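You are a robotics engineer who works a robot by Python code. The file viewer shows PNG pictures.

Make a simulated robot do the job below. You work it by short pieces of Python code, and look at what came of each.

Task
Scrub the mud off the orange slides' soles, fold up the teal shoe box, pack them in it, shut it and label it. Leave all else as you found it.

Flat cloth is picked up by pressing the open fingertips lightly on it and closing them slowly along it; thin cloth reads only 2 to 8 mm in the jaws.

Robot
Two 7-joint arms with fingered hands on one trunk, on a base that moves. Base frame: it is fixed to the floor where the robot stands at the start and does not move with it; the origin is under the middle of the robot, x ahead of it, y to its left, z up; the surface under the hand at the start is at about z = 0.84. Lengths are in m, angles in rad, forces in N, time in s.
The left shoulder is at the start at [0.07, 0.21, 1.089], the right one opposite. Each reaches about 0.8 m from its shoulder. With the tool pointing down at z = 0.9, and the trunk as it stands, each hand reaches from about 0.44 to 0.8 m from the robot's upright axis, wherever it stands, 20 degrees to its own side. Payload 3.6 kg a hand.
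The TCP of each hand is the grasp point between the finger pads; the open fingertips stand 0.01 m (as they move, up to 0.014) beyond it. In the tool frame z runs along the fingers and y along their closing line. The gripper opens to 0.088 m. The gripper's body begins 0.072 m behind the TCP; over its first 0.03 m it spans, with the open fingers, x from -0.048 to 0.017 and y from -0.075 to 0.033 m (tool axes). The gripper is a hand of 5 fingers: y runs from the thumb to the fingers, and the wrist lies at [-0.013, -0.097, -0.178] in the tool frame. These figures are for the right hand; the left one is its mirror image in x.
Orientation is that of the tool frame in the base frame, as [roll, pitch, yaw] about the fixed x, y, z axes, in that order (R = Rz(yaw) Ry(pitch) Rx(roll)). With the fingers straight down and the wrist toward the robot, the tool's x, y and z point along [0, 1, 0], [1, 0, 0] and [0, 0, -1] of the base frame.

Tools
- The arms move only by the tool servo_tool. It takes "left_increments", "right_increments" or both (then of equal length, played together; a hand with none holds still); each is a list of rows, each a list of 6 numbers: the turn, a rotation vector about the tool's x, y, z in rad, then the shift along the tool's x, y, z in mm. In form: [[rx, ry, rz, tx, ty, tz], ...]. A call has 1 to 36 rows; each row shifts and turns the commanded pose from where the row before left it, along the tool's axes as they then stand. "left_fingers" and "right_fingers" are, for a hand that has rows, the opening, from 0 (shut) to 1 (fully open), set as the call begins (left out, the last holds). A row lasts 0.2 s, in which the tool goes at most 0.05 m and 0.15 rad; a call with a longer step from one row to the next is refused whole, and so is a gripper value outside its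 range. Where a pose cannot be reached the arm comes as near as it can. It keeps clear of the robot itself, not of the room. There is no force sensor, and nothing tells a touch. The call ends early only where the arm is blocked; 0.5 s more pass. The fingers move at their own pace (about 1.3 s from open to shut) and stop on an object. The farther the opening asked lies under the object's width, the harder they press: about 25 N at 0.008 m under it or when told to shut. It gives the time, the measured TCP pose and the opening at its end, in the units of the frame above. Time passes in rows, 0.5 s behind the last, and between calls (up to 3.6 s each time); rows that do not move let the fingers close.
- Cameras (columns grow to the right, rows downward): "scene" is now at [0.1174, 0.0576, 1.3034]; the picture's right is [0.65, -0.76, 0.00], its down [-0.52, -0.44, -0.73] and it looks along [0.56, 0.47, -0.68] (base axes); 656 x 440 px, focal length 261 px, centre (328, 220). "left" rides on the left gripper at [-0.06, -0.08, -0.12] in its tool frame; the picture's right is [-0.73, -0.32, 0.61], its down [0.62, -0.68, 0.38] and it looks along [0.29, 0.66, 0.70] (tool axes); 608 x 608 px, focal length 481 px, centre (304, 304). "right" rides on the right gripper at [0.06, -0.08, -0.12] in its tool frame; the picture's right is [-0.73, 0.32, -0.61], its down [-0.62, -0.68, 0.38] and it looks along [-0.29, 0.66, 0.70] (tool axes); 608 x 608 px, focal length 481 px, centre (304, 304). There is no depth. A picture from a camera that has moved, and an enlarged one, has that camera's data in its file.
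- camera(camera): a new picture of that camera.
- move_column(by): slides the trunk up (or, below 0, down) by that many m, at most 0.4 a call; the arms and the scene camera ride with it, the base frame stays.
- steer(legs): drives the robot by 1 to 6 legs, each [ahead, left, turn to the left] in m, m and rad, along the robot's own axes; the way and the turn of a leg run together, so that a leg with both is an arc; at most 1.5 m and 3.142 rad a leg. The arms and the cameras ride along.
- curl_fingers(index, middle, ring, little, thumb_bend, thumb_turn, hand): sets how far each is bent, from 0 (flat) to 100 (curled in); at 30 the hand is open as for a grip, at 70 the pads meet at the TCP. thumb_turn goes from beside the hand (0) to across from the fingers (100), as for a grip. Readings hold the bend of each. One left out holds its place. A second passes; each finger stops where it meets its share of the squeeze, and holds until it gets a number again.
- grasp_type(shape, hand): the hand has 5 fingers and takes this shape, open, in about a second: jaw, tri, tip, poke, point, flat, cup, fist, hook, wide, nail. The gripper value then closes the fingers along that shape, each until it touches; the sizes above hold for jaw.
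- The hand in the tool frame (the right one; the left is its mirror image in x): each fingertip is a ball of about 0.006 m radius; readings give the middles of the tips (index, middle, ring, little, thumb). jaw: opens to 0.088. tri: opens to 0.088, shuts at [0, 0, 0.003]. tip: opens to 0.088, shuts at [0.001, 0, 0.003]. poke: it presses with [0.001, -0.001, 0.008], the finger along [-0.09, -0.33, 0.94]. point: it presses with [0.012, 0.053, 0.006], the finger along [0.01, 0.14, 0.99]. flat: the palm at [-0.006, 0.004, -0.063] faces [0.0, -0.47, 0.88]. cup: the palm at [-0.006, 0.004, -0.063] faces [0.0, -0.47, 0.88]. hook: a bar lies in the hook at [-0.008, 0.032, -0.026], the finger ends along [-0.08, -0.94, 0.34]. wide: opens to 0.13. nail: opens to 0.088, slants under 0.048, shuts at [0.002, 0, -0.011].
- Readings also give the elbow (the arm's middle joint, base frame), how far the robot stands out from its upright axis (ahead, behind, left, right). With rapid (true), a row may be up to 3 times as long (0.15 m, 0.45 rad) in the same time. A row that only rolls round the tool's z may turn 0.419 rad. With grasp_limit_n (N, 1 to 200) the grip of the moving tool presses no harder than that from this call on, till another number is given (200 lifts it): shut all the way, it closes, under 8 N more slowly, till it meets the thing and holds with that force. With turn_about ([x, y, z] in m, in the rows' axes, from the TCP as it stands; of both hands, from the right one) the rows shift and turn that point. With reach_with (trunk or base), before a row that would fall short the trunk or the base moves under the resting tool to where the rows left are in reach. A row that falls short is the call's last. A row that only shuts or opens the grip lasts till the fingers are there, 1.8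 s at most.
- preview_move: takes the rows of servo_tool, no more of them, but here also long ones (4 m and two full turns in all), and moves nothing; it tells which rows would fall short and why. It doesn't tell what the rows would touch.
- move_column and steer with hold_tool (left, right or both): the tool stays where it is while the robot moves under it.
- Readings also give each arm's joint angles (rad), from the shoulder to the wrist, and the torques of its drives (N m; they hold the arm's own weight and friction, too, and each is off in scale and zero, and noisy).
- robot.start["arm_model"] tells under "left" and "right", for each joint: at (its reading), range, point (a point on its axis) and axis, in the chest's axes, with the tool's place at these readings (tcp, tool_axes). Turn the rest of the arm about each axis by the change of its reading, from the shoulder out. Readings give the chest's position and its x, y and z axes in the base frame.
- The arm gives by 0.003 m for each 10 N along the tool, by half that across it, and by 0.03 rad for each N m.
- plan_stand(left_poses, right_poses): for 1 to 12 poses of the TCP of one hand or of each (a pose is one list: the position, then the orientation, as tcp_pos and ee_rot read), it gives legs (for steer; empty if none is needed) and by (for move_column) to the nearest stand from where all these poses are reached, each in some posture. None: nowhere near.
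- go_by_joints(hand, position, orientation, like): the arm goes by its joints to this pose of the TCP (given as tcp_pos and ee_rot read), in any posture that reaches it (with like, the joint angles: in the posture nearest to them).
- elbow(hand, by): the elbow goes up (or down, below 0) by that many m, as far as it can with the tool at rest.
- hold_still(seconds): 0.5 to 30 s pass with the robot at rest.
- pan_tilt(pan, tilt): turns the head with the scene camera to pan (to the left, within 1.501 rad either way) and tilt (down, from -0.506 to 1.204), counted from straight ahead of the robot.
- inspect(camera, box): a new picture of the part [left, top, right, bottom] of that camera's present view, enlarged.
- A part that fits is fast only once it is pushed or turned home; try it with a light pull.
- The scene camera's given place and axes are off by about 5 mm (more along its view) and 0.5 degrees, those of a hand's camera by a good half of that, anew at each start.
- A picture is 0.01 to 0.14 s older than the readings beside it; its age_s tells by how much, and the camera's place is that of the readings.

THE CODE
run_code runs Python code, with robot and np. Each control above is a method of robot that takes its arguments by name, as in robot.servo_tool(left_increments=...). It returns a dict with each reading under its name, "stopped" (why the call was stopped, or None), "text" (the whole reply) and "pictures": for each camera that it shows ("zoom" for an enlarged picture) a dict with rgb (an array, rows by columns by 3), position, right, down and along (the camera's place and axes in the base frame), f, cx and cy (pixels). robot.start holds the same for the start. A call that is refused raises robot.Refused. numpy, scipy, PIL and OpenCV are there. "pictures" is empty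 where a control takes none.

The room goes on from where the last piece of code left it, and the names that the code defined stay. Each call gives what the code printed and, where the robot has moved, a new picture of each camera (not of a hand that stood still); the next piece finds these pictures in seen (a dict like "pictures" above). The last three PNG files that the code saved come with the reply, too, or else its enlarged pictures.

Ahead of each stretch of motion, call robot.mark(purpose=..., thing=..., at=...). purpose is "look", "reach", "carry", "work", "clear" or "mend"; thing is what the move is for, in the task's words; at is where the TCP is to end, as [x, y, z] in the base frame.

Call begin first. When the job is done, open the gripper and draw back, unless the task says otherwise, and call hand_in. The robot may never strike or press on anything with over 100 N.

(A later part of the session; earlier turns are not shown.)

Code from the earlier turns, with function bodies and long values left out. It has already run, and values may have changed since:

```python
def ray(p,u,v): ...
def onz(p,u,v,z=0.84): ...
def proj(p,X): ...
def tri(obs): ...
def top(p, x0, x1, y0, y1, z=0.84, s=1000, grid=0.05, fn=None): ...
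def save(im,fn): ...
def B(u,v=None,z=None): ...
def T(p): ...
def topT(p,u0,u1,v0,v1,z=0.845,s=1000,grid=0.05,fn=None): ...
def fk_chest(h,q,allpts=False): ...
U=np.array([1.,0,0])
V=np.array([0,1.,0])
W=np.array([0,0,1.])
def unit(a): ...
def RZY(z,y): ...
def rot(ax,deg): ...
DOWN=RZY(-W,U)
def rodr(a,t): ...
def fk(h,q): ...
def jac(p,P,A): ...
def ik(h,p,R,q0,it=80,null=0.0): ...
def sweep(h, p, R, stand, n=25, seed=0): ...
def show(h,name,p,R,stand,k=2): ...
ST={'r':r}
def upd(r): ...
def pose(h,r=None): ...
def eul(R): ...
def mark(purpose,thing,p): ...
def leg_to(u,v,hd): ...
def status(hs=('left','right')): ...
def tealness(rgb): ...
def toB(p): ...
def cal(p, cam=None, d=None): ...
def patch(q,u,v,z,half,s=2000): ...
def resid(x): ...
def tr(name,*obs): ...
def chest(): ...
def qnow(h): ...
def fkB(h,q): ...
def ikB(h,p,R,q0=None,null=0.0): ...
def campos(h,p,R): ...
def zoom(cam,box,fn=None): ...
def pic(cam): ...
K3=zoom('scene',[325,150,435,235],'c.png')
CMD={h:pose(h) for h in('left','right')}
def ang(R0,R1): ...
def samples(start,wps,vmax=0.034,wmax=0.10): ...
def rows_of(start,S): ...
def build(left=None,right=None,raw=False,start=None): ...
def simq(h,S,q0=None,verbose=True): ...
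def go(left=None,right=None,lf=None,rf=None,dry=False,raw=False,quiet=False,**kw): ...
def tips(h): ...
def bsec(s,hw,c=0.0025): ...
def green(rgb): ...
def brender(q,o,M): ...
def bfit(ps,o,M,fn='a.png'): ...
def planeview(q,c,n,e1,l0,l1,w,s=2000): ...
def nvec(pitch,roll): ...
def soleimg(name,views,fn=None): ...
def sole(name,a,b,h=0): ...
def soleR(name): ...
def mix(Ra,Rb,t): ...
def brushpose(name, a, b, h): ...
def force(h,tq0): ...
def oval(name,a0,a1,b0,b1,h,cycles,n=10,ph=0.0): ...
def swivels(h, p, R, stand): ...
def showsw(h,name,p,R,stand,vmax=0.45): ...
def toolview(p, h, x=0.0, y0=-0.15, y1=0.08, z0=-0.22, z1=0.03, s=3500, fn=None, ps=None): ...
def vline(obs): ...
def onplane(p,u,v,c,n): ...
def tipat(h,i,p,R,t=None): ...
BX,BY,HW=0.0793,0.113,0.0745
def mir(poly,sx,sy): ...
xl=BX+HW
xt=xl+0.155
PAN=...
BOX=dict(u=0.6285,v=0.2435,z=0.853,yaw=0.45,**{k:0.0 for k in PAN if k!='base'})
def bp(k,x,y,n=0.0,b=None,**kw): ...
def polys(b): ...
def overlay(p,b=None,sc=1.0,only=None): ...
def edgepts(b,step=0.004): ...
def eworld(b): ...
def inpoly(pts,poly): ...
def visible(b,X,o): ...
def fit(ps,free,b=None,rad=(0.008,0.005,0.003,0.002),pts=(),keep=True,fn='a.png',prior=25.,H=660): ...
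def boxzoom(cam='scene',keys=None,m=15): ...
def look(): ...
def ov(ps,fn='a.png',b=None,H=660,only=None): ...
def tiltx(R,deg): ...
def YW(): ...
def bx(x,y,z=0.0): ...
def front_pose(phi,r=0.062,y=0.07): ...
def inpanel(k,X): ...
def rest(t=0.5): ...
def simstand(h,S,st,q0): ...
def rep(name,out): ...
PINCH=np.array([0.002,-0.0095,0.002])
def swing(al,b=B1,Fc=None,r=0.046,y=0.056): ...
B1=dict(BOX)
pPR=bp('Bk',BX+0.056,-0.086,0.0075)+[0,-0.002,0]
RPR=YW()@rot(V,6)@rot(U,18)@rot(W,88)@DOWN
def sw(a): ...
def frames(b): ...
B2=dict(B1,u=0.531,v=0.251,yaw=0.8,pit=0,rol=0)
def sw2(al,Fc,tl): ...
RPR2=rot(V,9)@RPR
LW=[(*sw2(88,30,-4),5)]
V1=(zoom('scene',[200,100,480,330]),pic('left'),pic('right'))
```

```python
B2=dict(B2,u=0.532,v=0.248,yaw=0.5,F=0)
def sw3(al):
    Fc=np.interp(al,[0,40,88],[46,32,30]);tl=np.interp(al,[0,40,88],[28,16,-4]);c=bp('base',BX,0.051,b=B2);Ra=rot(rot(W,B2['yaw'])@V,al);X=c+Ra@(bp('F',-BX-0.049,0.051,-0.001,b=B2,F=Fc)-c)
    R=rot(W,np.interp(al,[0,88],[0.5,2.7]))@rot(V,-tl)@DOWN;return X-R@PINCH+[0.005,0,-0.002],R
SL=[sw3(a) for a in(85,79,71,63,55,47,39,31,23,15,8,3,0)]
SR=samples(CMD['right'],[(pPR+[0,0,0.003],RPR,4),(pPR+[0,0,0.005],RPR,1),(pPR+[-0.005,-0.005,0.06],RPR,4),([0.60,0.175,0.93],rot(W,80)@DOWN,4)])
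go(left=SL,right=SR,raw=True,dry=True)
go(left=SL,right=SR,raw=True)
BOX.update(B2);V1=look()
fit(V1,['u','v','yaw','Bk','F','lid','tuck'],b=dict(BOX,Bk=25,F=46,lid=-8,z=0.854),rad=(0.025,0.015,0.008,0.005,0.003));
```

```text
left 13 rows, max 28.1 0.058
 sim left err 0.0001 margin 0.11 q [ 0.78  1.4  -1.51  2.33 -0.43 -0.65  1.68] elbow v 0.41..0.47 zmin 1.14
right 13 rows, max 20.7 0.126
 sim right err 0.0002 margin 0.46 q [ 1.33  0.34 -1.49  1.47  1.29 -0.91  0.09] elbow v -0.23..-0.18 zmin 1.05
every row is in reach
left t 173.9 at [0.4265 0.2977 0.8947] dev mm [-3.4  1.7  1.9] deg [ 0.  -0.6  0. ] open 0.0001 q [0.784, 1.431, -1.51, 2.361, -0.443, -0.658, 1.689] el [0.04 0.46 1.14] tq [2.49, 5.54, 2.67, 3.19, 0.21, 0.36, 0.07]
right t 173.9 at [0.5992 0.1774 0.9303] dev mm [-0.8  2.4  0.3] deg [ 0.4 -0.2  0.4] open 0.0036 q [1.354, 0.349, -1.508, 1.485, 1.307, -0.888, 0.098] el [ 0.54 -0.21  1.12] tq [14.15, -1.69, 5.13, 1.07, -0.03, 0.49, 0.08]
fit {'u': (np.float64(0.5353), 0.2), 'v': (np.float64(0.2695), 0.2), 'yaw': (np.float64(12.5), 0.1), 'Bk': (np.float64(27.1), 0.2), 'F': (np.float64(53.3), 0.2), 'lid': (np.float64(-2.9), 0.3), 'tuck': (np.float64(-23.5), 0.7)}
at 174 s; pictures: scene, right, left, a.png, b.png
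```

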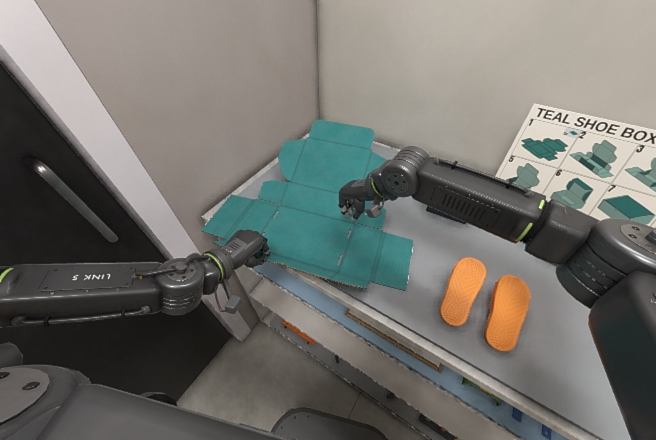

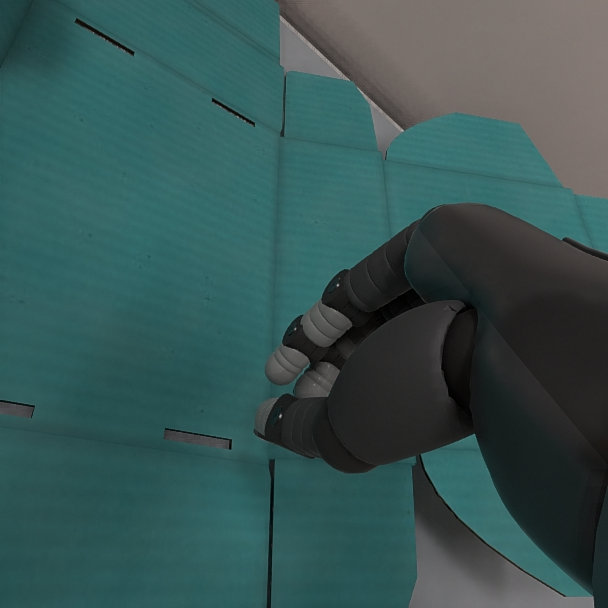

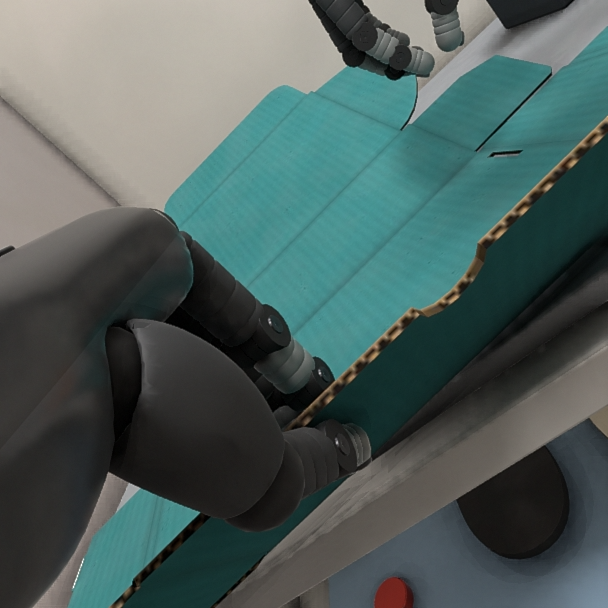

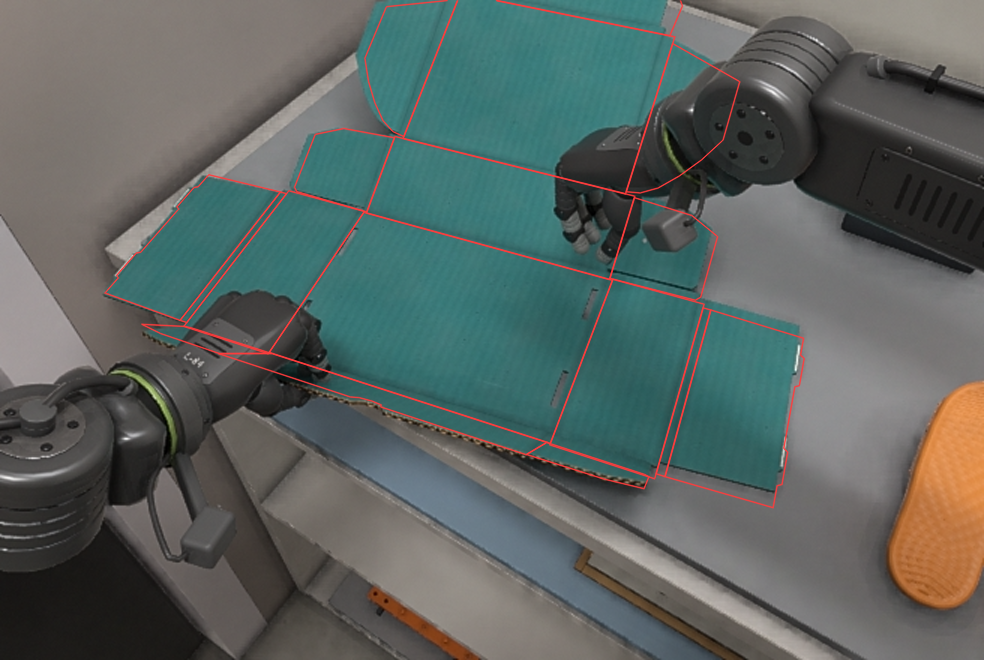

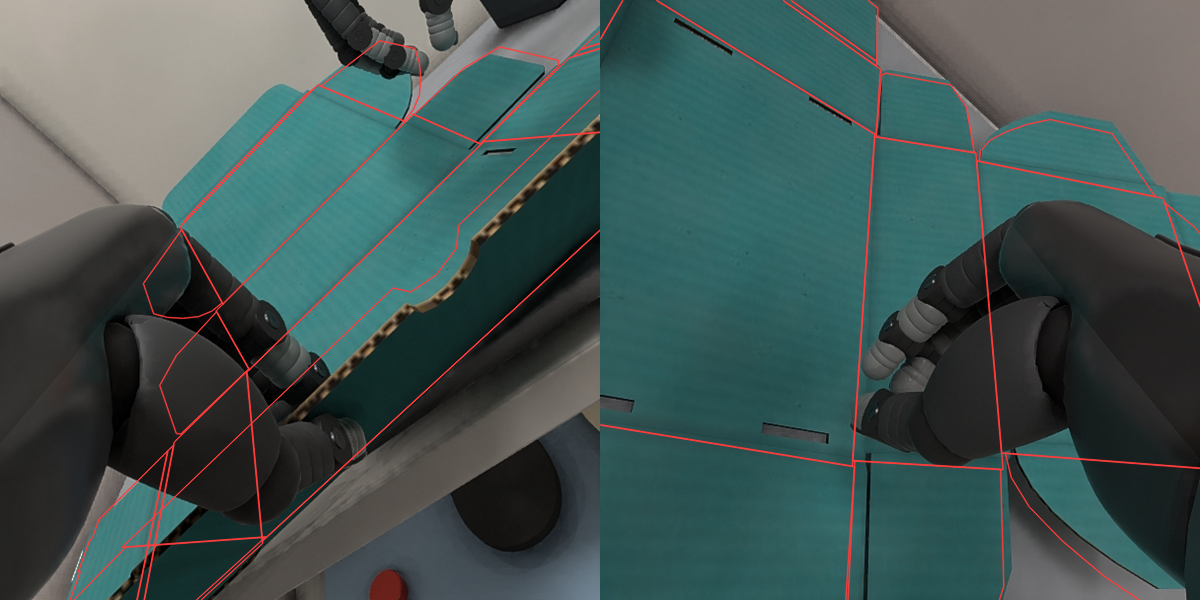

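```python
BOX['tuck']=0;V1=(zoom('scene',[190,100,430,305]),pic('left'),pic('right'))
fit(V1,['u','v','z','yaw','pit','rol','Bk','F','lid','tuck','oR','oL'],b=dict(BOX,yaw=14,rol=-1.5,F=48),rad=(0.012,0.008,0.005,0.003));print([inpanel('F',t) for t in tips('left')],ST['r']['left_fingertips'])
```

```text
fit {'u': (np.float64(0.5402), 0.1), 'v': (np.float64(0.2735), 0.1), 'z': (np.float64(0.8509), 0.2), 'yaw': (np.float64(14.0), 0.0), 'pit': (np.float64(-0.4), 0.1), 'rol': (np.float64(-0.1), 0.0), 'Bk': (np.float64(28.5), 0.3), 'F': (np.float64(50.7), 0.1), 'lid': (np.float64(-2.6), 0.3), 'tuck': (np.float64(-0.8), 0.2), 'oR': (np.float64(1.4), 0.2), 'oL': (np.float64(1.0), 0.1)}
[array([-0.1305,  0.047 ,  0.0035]), array([-0.1309,  0.0614,  0.0042]), array([-0.1269,  0.0739,  0.0118]), array([-0.1363,  0.0862,  0.0164]), array([-0.1314,  0.0505, -0.0052])] [[-0.0051, -0.0049, 0.001], [0.009, -0.0073, -0.0011], [0.0231, -0.0018, -0.0001], [0.0345, -0.0016, -0.0115], [-0.0034, -0.0142, 0.0016]]
at 174 s; pictures: a.png, b.png
```

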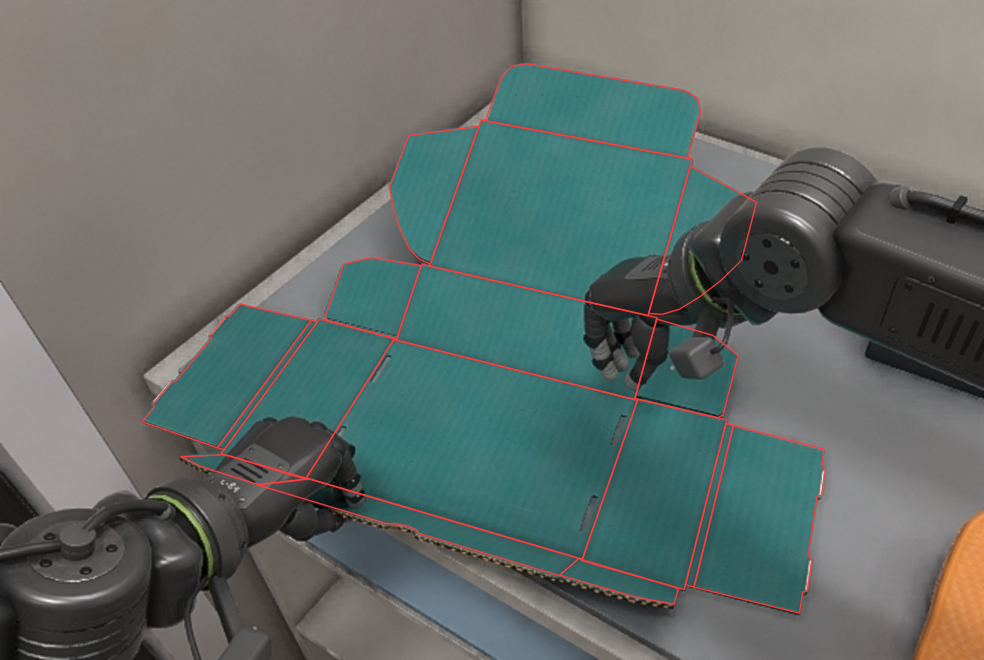

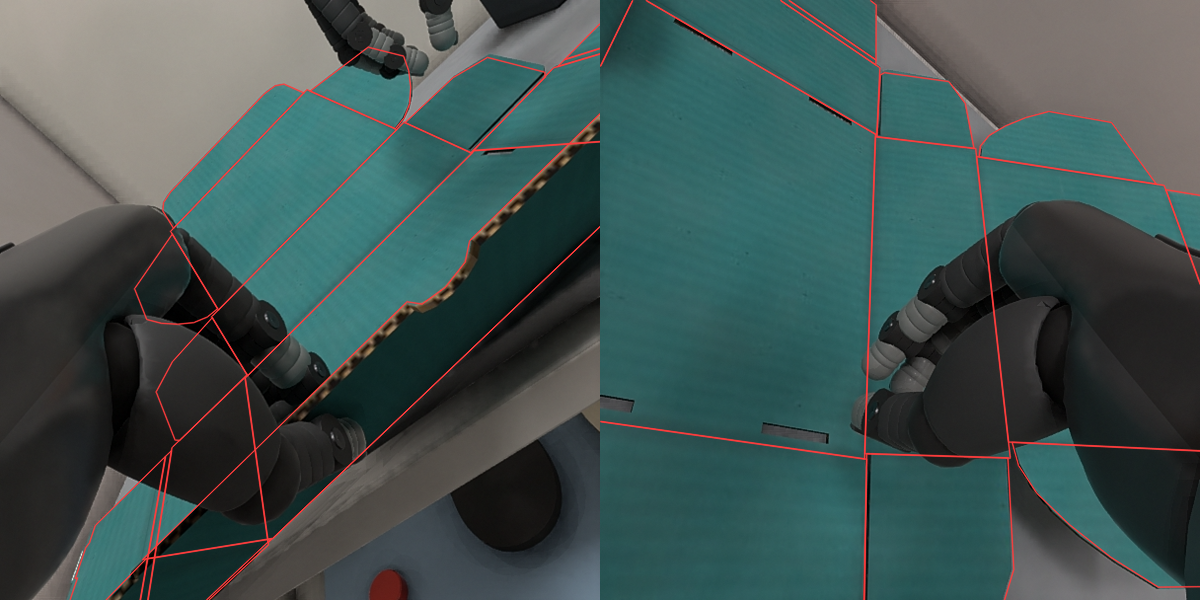

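```python
BOX.update(z=0.853,pit=0,rol=0,oR=0,oL=0,u=0.539,v=0.272)
RHB=YW()@rot(U,4)@rot(W,84)@DOWN
pH=bx(0.033,-0.033,0.006)
tqr=ST['r']['right_joint torques']
mark('work','teal shoe box',pH)
go(right=[(pH+[0,0,0.02],RHB,4),(pH,RHB,2)])
print(force('right',tqr))
tt=[0.0,-0.0235,0.0025]
def front_pose(phi,r=0.056,y=0.047):
    tl=np.interp(phi,[45,90,160],[28,12,6]);return tipat('left',4,bp('F',-BX-r,y,-0.0095,F=phi)+YW()@[0.004,0,0]+[0,-0.001,-0.002],YW()@rot(V,-tl)@DOWN,tt)
S=samples(CMD['left'],[(*front_pose(50),4)])+[front_pose(a) for a in(58,70,84,98,110,118)]
go(left=S,raw=True,dry=True)
go(left=S,raw=True,lf=0.4)
print(ST['r']['left_fingertips'][4],force('right',tqr))
V1=(zoom('scene',[190,100,430,305]),pic('left'),pic('right'))
fit(V1,['u','v','yaw','F','Bk'],b=dict(BOX,F=112),rad=(0.012,0.008,0.005,0.003));print(inpanel('F',tips('left')[4]))
```

```text
right t 175.7 at [0.5773 0.2507 0.8671] dev mm [-1.8  2.7  8.1] deg [ 0.5 -0.3  0.4] open 0.0044 q [1.192, 0.061, -1.428, 1.03, 1.557, -0.831, -0.572] el [ 0.51 -0.13  1.07] tq [8.82, -3.22, 0.11, 0.68, -0.17, -0.16, -0.04]
[ 2.3148 -3.8226 12.1147]
left 10 rows, max 14.1 0.087
 sim left err 0.0002 margin 0.09 q [ 1.08  1.14 -1.43  2.19  0.47 -1.04  1.22] elbow v 0.46..0.46 zmin 1.11
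every row is in reach
left t 178.3 at [0.4893 0.3087 0.9124] dev mm [-4.7  0.5  1.1] deg [ 0.1 -0.1  0. ] open 0.0421 q [1.103, 1.154, -1.459, 2.211, 0.459, -1.044, 1.237] el [0.13 0.46 1.12] tq [6.54, 2.37, 5.91, 1.38, -0.62, 0.79, 0.13]
[0.0011, -0.0315, 0.0032] [ 3.9712 -2.4006 11.2983]
fit {'u': (np.float64(0.5399), 0.1), 'v': (np.float64(0.2743), 0.1), 'yaw': (np.float64(13.5), 0.0), 'F': (np.float64(104.2), 0.1), 'Bk': (np.float64(28.3), 0.0)}
[-0.1305  0.0461 -0.0051]
at 179 s; pictures: scene, right, left, a.png, b.png
```

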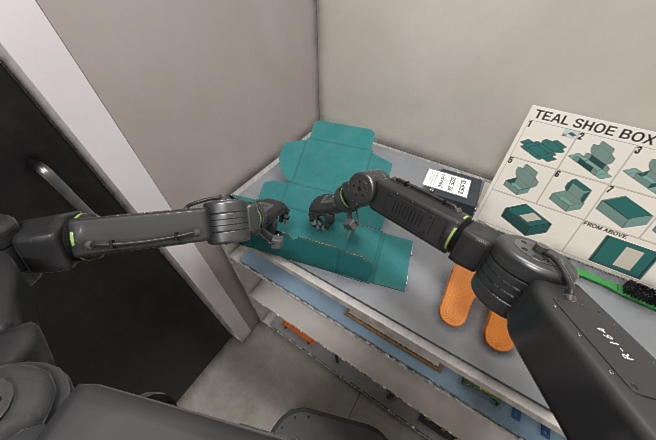

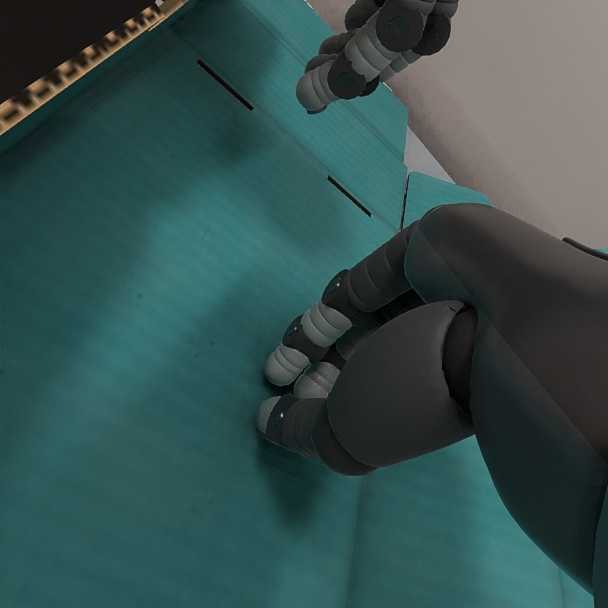

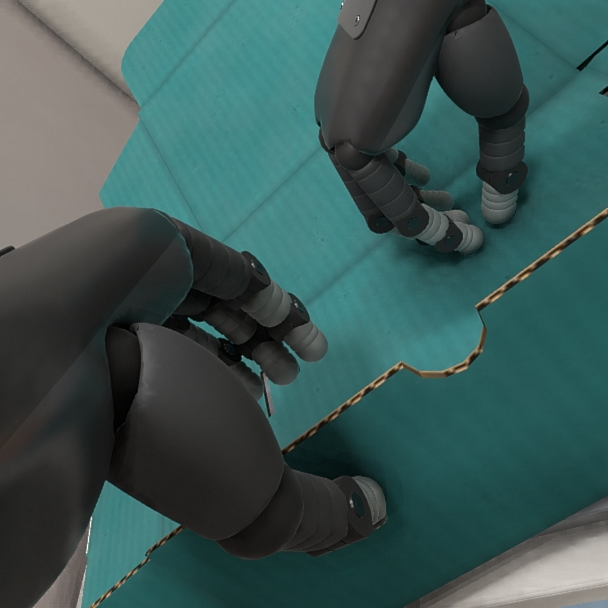

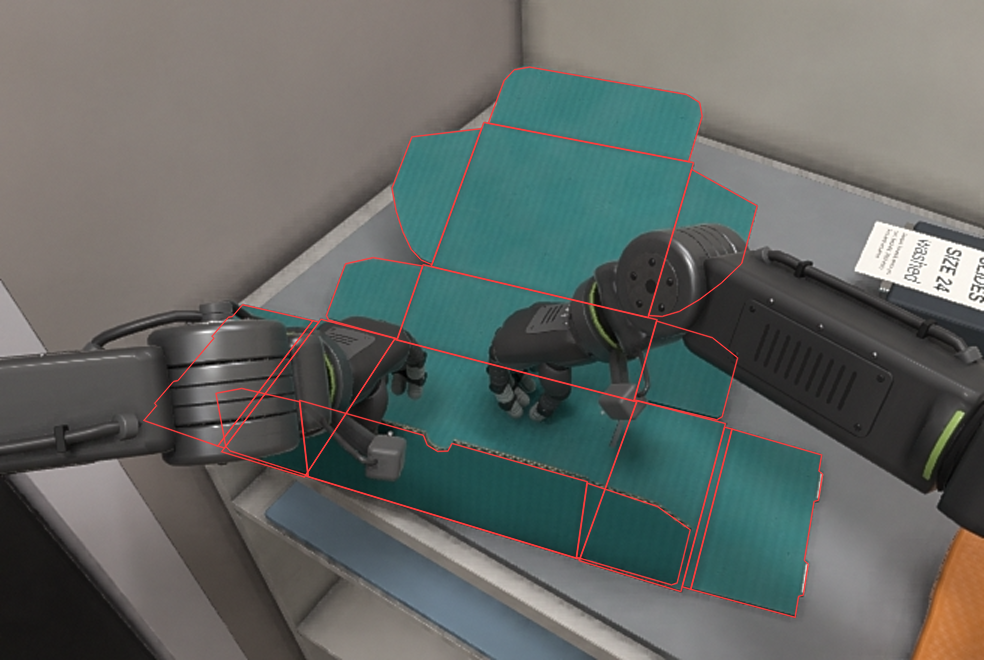

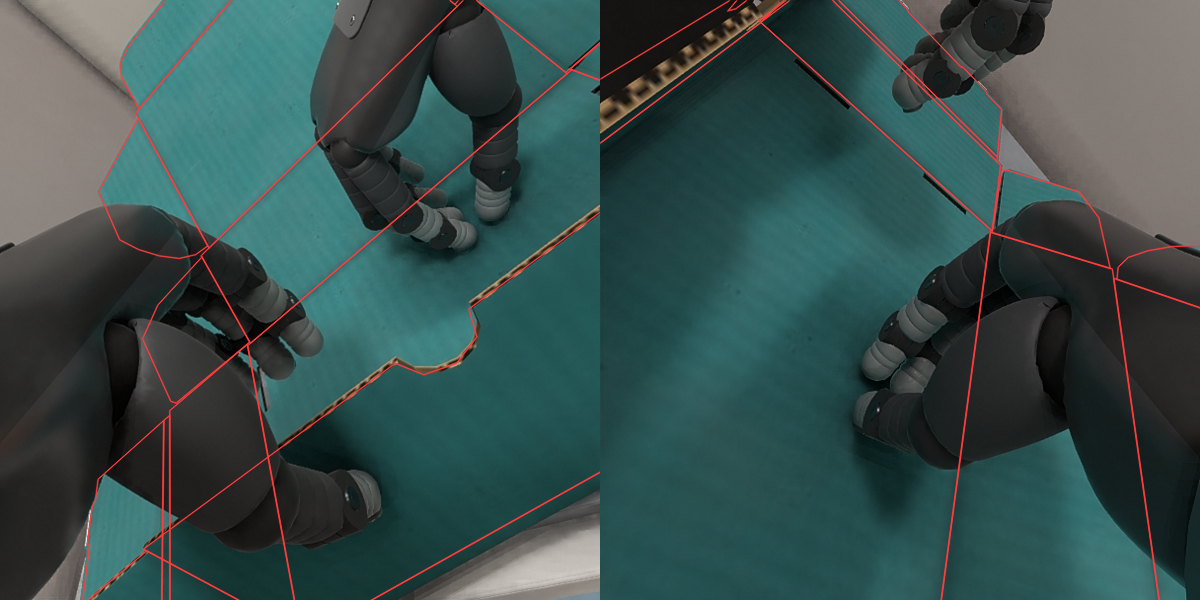

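```python
import inspect as _i
print(BOX)
status()
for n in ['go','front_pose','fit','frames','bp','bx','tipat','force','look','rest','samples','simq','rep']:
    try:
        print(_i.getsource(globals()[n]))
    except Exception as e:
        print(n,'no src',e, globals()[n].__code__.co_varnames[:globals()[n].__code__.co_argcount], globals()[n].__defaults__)
print(PAN)
V1=look()
```

```text
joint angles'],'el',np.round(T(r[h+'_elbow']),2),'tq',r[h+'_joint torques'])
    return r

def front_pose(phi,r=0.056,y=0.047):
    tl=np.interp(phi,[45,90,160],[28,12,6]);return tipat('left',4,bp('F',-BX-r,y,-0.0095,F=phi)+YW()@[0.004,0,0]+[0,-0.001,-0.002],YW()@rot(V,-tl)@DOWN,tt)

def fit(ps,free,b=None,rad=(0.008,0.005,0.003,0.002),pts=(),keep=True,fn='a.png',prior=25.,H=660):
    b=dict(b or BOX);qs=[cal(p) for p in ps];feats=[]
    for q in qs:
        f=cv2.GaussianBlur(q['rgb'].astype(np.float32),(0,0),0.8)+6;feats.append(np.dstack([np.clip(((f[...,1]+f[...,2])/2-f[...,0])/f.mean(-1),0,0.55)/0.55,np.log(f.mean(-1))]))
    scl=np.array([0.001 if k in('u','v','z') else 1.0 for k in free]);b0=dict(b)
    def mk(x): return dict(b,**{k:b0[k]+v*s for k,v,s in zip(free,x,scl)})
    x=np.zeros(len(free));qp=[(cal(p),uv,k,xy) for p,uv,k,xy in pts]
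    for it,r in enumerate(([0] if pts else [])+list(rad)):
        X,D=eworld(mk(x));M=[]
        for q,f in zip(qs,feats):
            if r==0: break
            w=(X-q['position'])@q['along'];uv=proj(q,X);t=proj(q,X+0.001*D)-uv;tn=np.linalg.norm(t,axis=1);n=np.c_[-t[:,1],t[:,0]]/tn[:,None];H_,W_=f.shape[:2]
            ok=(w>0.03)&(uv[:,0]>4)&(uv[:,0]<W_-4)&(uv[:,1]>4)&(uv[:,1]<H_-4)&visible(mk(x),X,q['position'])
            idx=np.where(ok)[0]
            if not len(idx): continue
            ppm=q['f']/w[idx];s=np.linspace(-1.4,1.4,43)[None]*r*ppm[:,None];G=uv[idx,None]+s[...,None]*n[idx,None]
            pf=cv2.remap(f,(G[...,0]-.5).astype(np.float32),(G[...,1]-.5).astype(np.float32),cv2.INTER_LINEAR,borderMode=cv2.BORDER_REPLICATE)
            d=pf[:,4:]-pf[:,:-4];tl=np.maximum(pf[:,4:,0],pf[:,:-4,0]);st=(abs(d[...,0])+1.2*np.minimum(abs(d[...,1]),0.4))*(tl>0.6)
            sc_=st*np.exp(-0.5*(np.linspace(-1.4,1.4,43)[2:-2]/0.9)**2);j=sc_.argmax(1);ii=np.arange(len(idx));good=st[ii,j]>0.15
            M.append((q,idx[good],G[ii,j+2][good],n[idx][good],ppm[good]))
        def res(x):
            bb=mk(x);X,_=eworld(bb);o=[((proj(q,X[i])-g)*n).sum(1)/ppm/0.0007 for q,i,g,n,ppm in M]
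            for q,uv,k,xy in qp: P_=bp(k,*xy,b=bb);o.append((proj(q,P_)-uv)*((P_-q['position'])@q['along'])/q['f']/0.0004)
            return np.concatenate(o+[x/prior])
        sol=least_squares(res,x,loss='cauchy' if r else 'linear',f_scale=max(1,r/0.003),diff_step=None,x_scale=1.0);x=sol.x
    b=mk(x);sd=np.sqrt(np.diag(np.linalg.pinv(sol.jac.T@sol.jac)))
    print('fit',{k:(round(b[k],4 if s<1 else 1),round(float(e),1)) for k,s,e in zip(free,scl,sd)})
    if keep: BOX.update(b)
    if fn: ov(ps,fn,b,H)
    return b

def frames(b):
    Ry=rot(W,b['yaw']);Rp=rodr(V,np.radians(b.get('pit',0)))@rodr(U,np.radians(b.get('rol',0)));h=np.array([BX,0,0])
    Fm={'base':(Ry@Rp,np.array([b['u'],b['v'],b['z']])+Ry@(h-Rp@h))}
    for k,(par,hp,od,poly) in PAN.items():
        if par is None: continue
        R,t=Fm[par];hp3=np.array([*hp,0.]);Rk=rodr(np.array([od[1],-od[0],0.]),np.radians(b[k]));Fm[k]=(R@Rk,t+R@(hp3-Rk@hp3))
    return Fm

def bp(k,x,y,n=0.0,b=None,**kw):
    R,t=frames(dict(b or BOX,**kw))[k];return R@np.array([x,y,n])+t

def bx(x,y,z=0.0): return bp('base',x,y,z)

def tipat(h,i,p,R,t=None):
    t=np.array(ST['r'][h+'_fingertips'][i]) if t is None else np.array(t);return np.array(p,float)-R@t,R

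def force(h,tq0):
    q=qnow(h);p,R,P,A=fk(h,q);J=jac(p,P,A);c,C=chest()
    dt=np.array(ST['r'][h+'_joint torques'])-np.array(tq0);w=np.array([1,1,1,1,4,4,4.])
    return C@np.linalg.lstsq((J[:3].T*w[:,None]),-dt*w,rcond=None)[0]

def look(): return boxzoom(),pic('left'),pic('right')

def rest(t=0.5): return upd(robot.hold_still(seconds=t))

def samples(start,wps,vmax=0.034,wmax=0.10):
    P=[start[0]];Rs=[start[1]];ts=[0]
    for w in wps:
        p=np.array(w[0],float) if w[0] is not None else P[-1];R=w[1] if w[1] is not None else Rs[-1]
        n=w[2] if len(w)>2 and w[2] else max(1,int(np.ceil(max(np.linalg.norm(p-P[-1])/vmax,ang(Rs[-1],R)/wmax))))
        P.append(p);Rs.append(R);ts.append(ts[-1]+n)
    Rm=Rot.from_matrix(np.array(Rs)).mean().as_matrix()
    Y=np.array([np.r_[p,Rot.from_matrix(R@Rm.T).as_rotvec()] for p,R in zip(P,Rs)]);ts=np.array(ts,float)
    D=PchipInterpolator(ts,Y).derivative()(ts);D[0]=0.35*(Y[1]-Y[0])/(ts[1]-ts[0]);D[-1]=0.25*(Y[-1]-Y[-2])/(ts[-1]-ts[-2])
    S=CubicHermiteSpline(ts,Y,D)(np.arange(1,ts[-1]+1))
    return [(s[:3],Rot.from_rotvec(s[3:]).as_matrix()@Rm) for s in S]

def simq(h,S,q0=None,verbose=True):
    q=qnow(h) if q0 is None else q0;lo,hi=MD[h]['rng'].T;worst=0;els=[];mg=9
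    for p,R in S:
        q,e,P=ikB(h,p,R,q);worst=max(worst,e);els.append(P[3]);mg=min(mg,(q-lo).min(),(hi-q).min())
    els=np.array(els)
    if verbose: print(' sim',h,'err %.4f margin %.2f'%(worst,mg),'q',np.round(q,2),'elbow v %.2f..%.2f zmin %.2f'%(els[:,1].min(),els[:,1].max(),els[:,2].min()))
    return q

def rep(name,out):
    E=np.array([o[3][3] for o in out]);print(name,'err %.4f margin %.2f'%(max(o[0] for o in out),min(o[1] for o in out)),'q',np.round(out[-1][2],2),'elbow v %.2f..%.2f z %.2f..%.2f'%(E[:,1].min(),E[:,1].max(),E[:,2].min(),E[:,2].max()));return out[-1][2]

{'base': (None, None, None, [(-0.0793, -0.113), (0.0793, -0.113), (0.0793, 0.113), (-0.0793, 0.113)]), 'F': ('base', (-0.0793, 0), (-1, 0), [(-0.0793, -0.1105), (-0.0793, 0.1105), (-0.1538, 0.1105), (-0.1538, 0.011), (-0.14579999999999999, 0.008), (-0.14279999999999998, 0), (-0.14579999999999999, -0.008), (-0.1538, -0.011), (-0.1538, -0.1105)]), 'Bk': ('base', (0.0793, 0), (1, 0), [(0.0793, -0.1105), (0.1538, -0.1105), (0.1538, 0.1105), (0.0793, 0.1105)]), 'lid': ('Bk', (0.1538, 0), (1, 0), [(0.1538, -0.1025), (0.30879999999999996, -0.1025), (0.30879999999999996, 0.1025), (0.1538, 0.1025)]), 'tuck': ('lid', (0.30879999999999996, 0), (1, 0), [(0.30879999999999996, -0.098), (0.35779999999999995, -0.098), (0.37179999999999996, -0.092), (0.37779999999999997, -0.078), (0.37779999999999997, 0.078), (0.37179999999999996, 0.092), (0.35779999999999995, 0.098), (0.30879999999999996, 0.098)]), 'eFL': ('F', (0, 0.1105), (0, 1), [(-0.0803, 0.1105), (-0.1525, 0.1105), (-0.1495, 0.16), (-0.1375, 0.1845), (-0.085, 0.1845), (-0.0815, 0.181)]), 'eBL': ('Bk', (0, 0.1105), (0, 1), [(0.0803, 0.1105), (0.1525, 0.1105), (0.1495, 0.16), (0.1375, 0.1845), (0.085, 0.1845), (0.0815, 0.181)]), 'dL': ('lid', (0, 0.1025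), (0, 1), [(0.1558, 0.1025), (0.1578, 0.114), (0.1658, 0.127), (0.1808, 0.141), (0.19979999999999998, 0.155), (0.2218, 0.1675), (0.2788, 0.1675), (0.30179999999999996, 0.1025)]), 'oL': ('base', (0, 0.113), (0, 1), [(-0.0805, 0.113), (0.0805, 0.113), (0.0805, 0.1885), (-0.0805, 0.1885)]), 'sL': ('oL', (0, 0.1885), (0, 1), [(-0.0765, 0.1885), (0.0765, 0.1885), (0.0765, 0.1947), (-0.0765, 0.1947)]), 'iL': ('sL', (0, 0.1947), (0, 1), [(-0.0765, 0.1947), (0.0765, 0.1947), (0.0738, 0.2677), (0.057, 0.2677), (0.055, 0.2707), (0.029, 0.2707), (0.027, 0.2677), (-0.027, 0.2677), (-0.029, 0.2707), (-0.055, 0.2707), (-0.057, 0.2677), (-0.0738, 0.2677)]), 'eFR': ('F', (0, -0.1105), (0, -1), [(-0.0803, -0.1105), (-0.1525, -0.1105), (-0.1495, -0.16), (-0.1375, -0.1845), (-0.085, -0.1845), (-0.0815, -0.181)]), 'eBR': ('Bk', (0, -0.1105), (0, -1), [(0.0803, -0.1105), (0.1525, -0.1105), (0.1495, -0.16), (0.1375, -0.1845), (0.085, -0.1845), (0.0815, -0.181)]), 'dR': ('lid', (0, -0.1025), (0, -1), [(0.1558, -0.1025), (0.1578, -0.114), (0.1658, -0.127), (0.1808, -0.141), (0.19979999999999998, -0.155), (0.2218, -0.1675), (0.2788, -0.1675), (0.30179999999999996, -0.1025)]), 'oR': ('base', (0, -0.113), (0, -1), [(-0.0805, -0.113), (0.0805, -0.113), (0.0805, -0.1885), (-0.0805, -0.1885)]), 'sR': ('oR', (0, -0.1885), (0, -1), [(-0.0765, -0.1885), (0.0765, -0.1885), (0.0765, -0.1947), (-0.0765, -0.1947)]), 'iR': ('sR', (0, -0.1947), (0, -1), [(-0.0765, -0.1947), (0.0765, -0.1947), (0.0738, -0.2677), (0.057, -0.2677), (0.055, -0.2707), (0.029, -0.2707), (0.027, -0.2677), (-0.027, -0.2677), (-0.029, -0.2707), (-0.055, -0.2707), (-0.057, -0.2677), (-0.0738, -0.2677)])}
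at 179 s; pictures: 309_zoom.png
```

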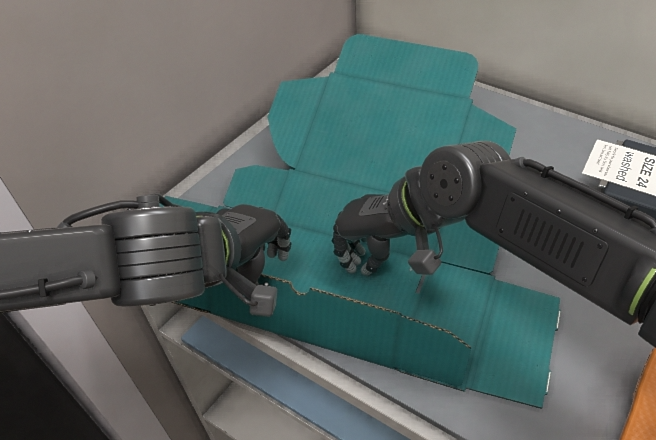

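```python
print(BOX)
status()
print(ST['r'].keys())
save(V1[1],'l.png') if False else None
from PIL import Image
Image.fromarray(np.hstack([V1[1]['rgb'],V1[2]['rgb']])).save('a.png')
Image.fromarray(pic('scene')['rgb']).save('b.png')
try:
    Image.fromarray(K3['rgb']).save('c.png')
except Exception as e: print(e)
```

```text
{'u': np.float64(0.5399281508675058), 'v': np.float64(0.27429837451831873), 'z': 0.853, 'yaw': np.float64(13.520839233479258), 'F': np.float64(104.22328700120562), 'Bk': np.float64(28.340509560710785), 'lid': np.float64(-2.5531168508313624), 'tuck': np.float64(-0.8378234858437449), 'eFL': 0, 'eBL': np.float64(-0.3557575045266287), 'dL': 0.0, 'oL': 0, 'sL': 0.0, 'iL': 0.0, 'eFR': 0, 'eBR': 0.0, 'dR': 0.0, 'oR': 0, 'sR': 0.0, 'iR': 0.0, 'pit': 0, 'rol': 0}
t 178.3 base [ 0.1001 -0.0619] 20.0 chest [ 0.101  -0.0611  1.188 ] out [0.61, 0.267, 0.545, 0.27]
left p [0.4893 0.3087 0.9124] z [ 0.163  0.042 -0.986] y [0.956 0.239 0.169] open 0.0421 q [1.103, 1.154, -1.459, 2.211, 0.459, -1.044, 1.237] el [0.134 0.456 1.124] tq [6.54, 2.37, 5.91, 1.38, -0.62, 0.79, 0.13] bend [54.0, 55.0, 54.0, 54.0, 48.0, 100.0]
right p [0.5777 0.2511 0.8668] z [-0.011  0.073 -0.997] y [-0.147  0.986  0.074] open 0.0047 q [1.187, 0.058, -1.429, 1.021, 1.555, -0.827, -0.579] el [ 0.506 -0.13   1.077] tq [8.33, -3.03, -0.01, 1.38, 0.13, -0.4, 0.05] bend [68.0, 67.0, 68.0, 68.0, 68.0, 100.0]
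dict_keys(['stopped', 'text', 'clock', 'left_tcp_pos', 'left_ee_rot', 'left_opening', 'left_shape', 'left_bend', 'left_fingertips', 'left_joint angles', 'left_joint torques', 'left_elbow', 'right_tcp_pos', 'right_ee_rot', 'right_opening', 'right_shape', 'right_bend', 'right_fingertips', 'right_joint angles', 'right_joint torques', 'right_elbow', "left joints allow a turn about the tool's z of", 'trunk travel left (down, up)', 'robot x, y, heading', 'stands out', 'chest position', 'chest axes', 'head pan, tilt', 'pictures'])
at 179 s; pictures: a.png, b.png, c.png
```

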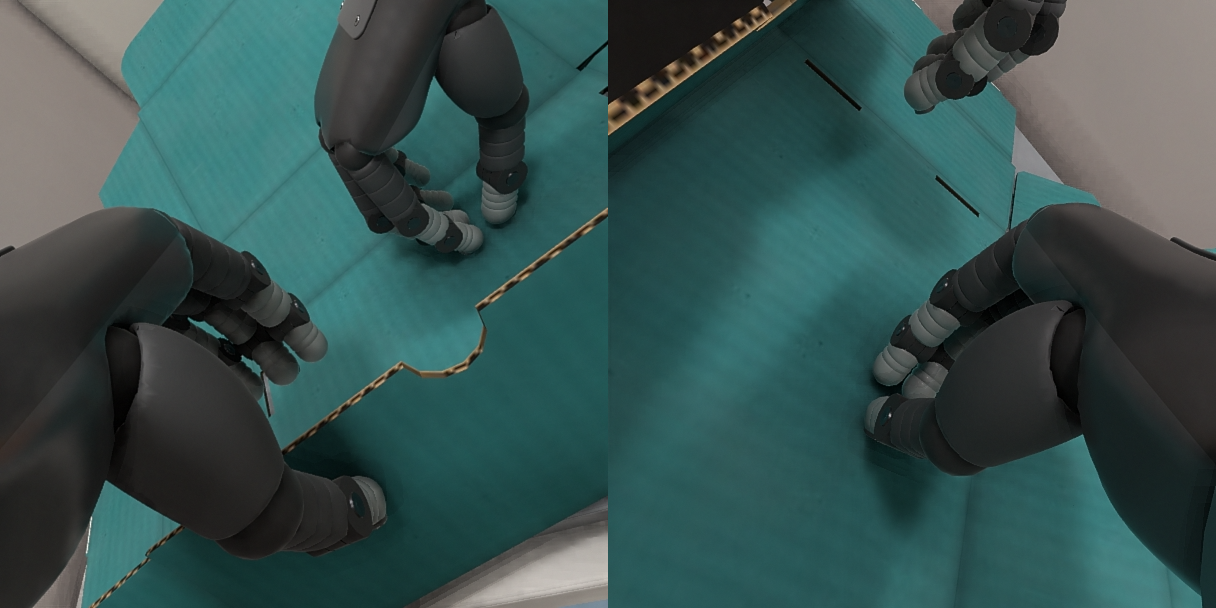

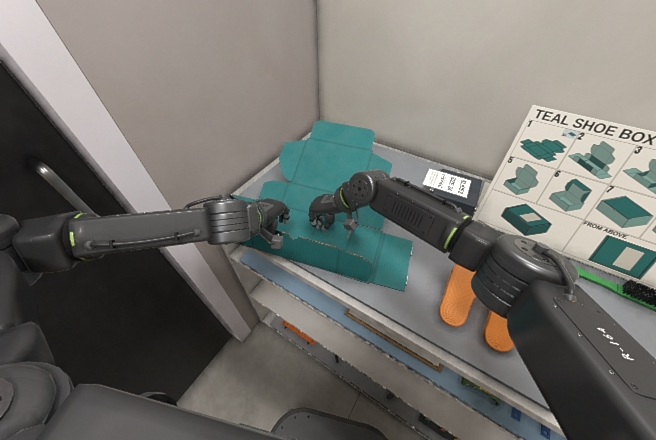

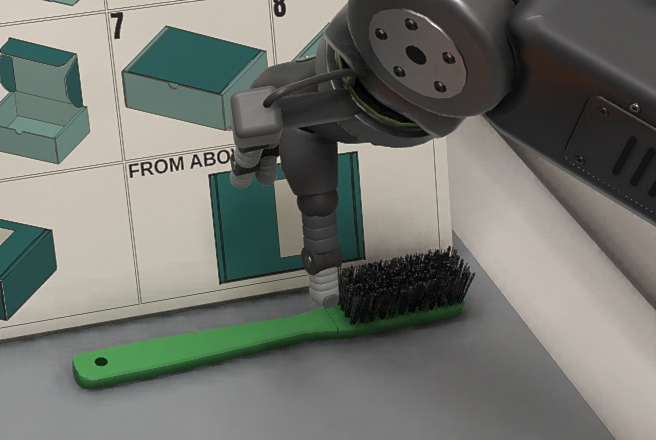

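```python
mark('work','teal shoe box: front wall',front_pose(160)[0])
tq_a=list(ST['r']['left_joint torques'])
go(left=[(*front_pose(132),2),(*front_pose(146),2),(*front_pose(160),2)])
print(force('left',tq_a),ST['r']['left_fingertips'])
V1=(zoom('scene',[190,100,430,305]),pic('left'),pic('right'))
b=fit(V1,['u','v','yaw','F'],b=dict(BOX,F=146),rad=(0.012,0.008,0.005,0.003,0.002))
```

```text
left t 180.5 at [0.5199 0.3157 0.8946] dev mm [-6.3 -2.6 10.6] deg [-0.6  0.5 -0.2] open 0.0433 q [1.126, 1.054, -1.463, 2.019, 0.595, -0.988, 1.119] el [0.16 0.45 1.12] tq [3.84, 2.81, 1.48, -4.3, -0.5, -0.17, -0.14]
[-7.6949 -5.1035 15.4666] [[-0.0053, 0.023, 0.0031], [0.0087, 0.0234, 0.0031], [0.0232, 0.0236, 0.0001], [0.0353, 0.0265, -0.0099], [0.0002, -0.0346, 0.0012]]
fit {'u': (np.float64(0.5402), 0.1), 'v': (np.float64(0.2748), 0.1), 'yaw': (np.float64(13.4), 0.0), 'F': (np.float64(144.0), 0.2)}
at 182 s; pictures: scene, left, a.png, b.png
```

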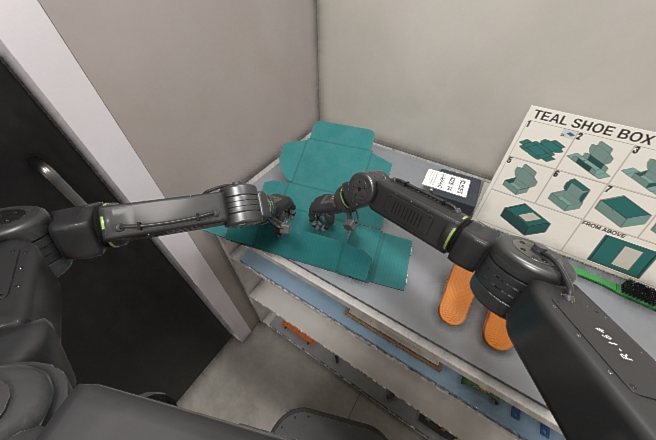

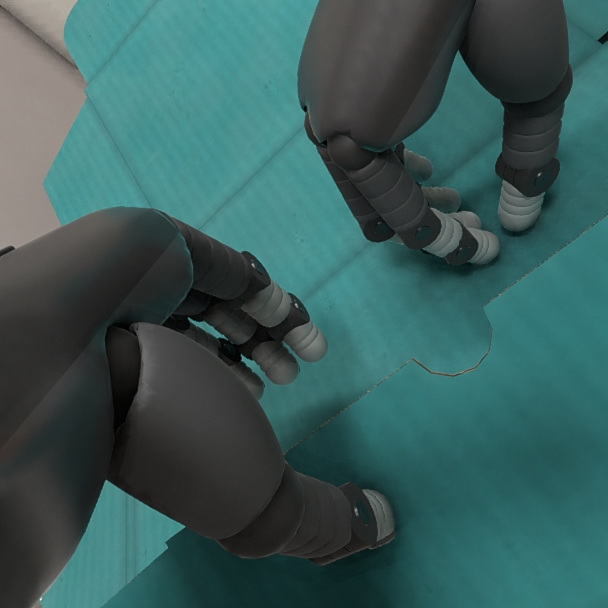

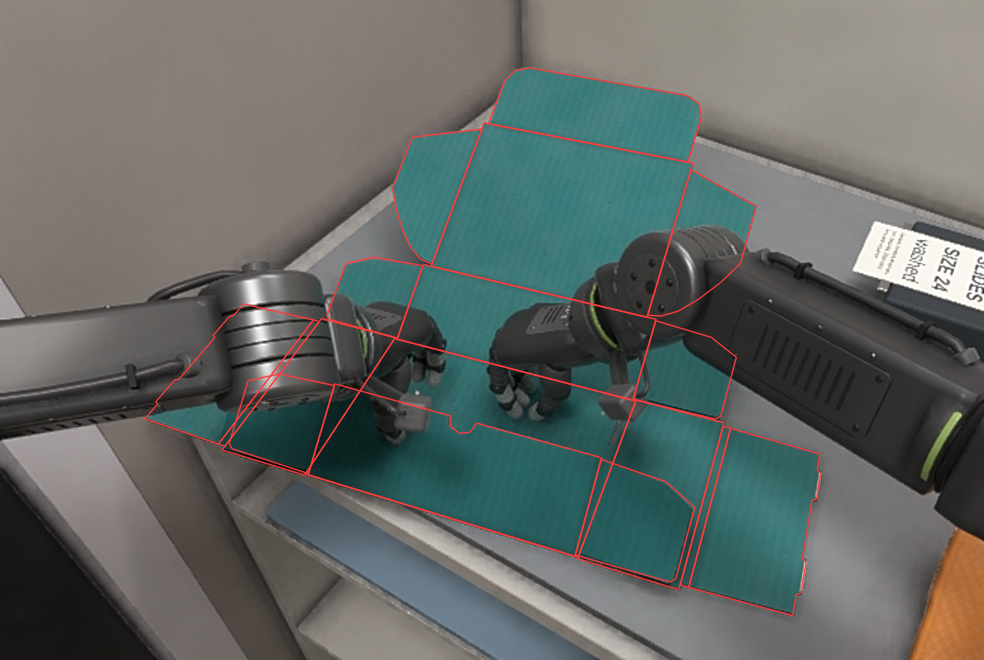

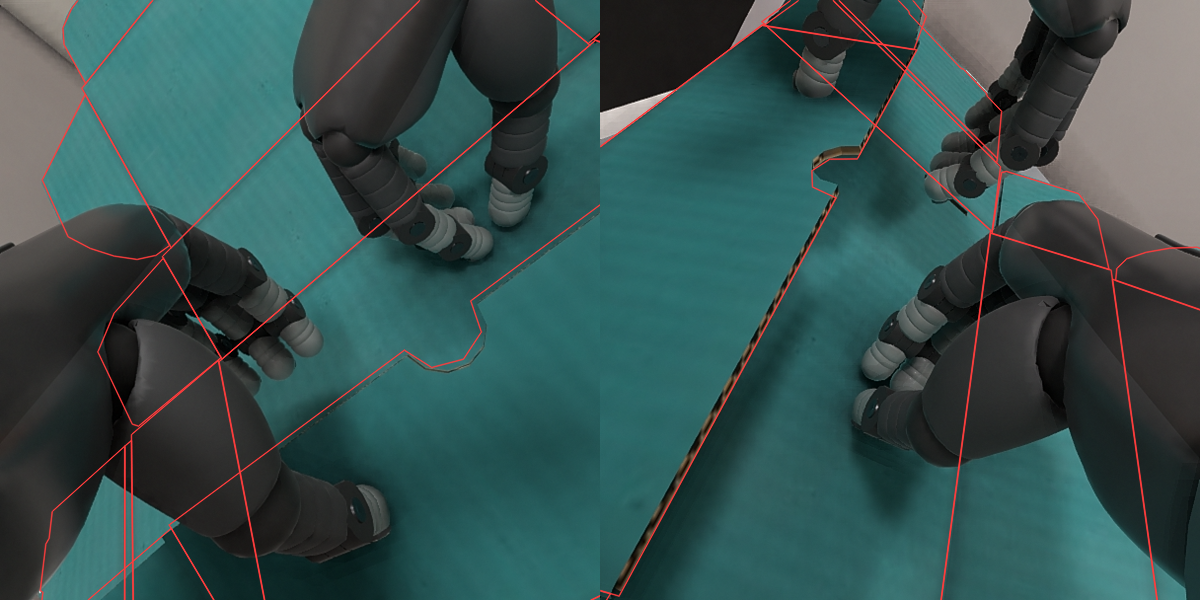

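```python
mark('clear','teal shoe box: front wall',front_pose(78)[0])
go(left=[(*front_pose(132),2),(*front_pose(105),2),(*front_pose(78),3)])
print(force('left',tq_a),ST['r']['left_fingertips'])
V1=(zoom('scene',[190,100,430,305]),pic('left'),pic('right'))
b=fit(V1,['u','v','yaw','F'],b=dict(BOX,F=82),rad=(0.012,0.008,0.005,0.003,0.002))
```

```text
left t 185.3 at [0.4537 0.3041 0.9141] dev mm [-3.2  1.7  1.3] deg [-0.1 -0.4  0.1] open 0.0354 q [0.99, 1.281, -1.475, 2.365, 0.18, -1.002, 1.395] el [0.09 0.46 1.13] tq [4.61, 4.64, 4.91, 2.56, -0.33, 0.24, -0.02]
[ 8.7611 -0.9351 -3.1245] [[-0.0053, 0.023, 0.0031], [0.0087, 0.0234, 0.0031], [0.0232, 0.0236, 0.0001], [0.0353, 0.0265, -0.0099], [-0.0004, -0.025, 0.0034]]
fit {'u': (np.float64(0.5449), 0.1), 'v': (np.float64(0.2768), 0.1), 'yaw': (np.float64(10.9), 0.0), 'F': (np.float64(75.2), 0.1)}
at 185 s; pictures: scene, left, a.png, b.png
```

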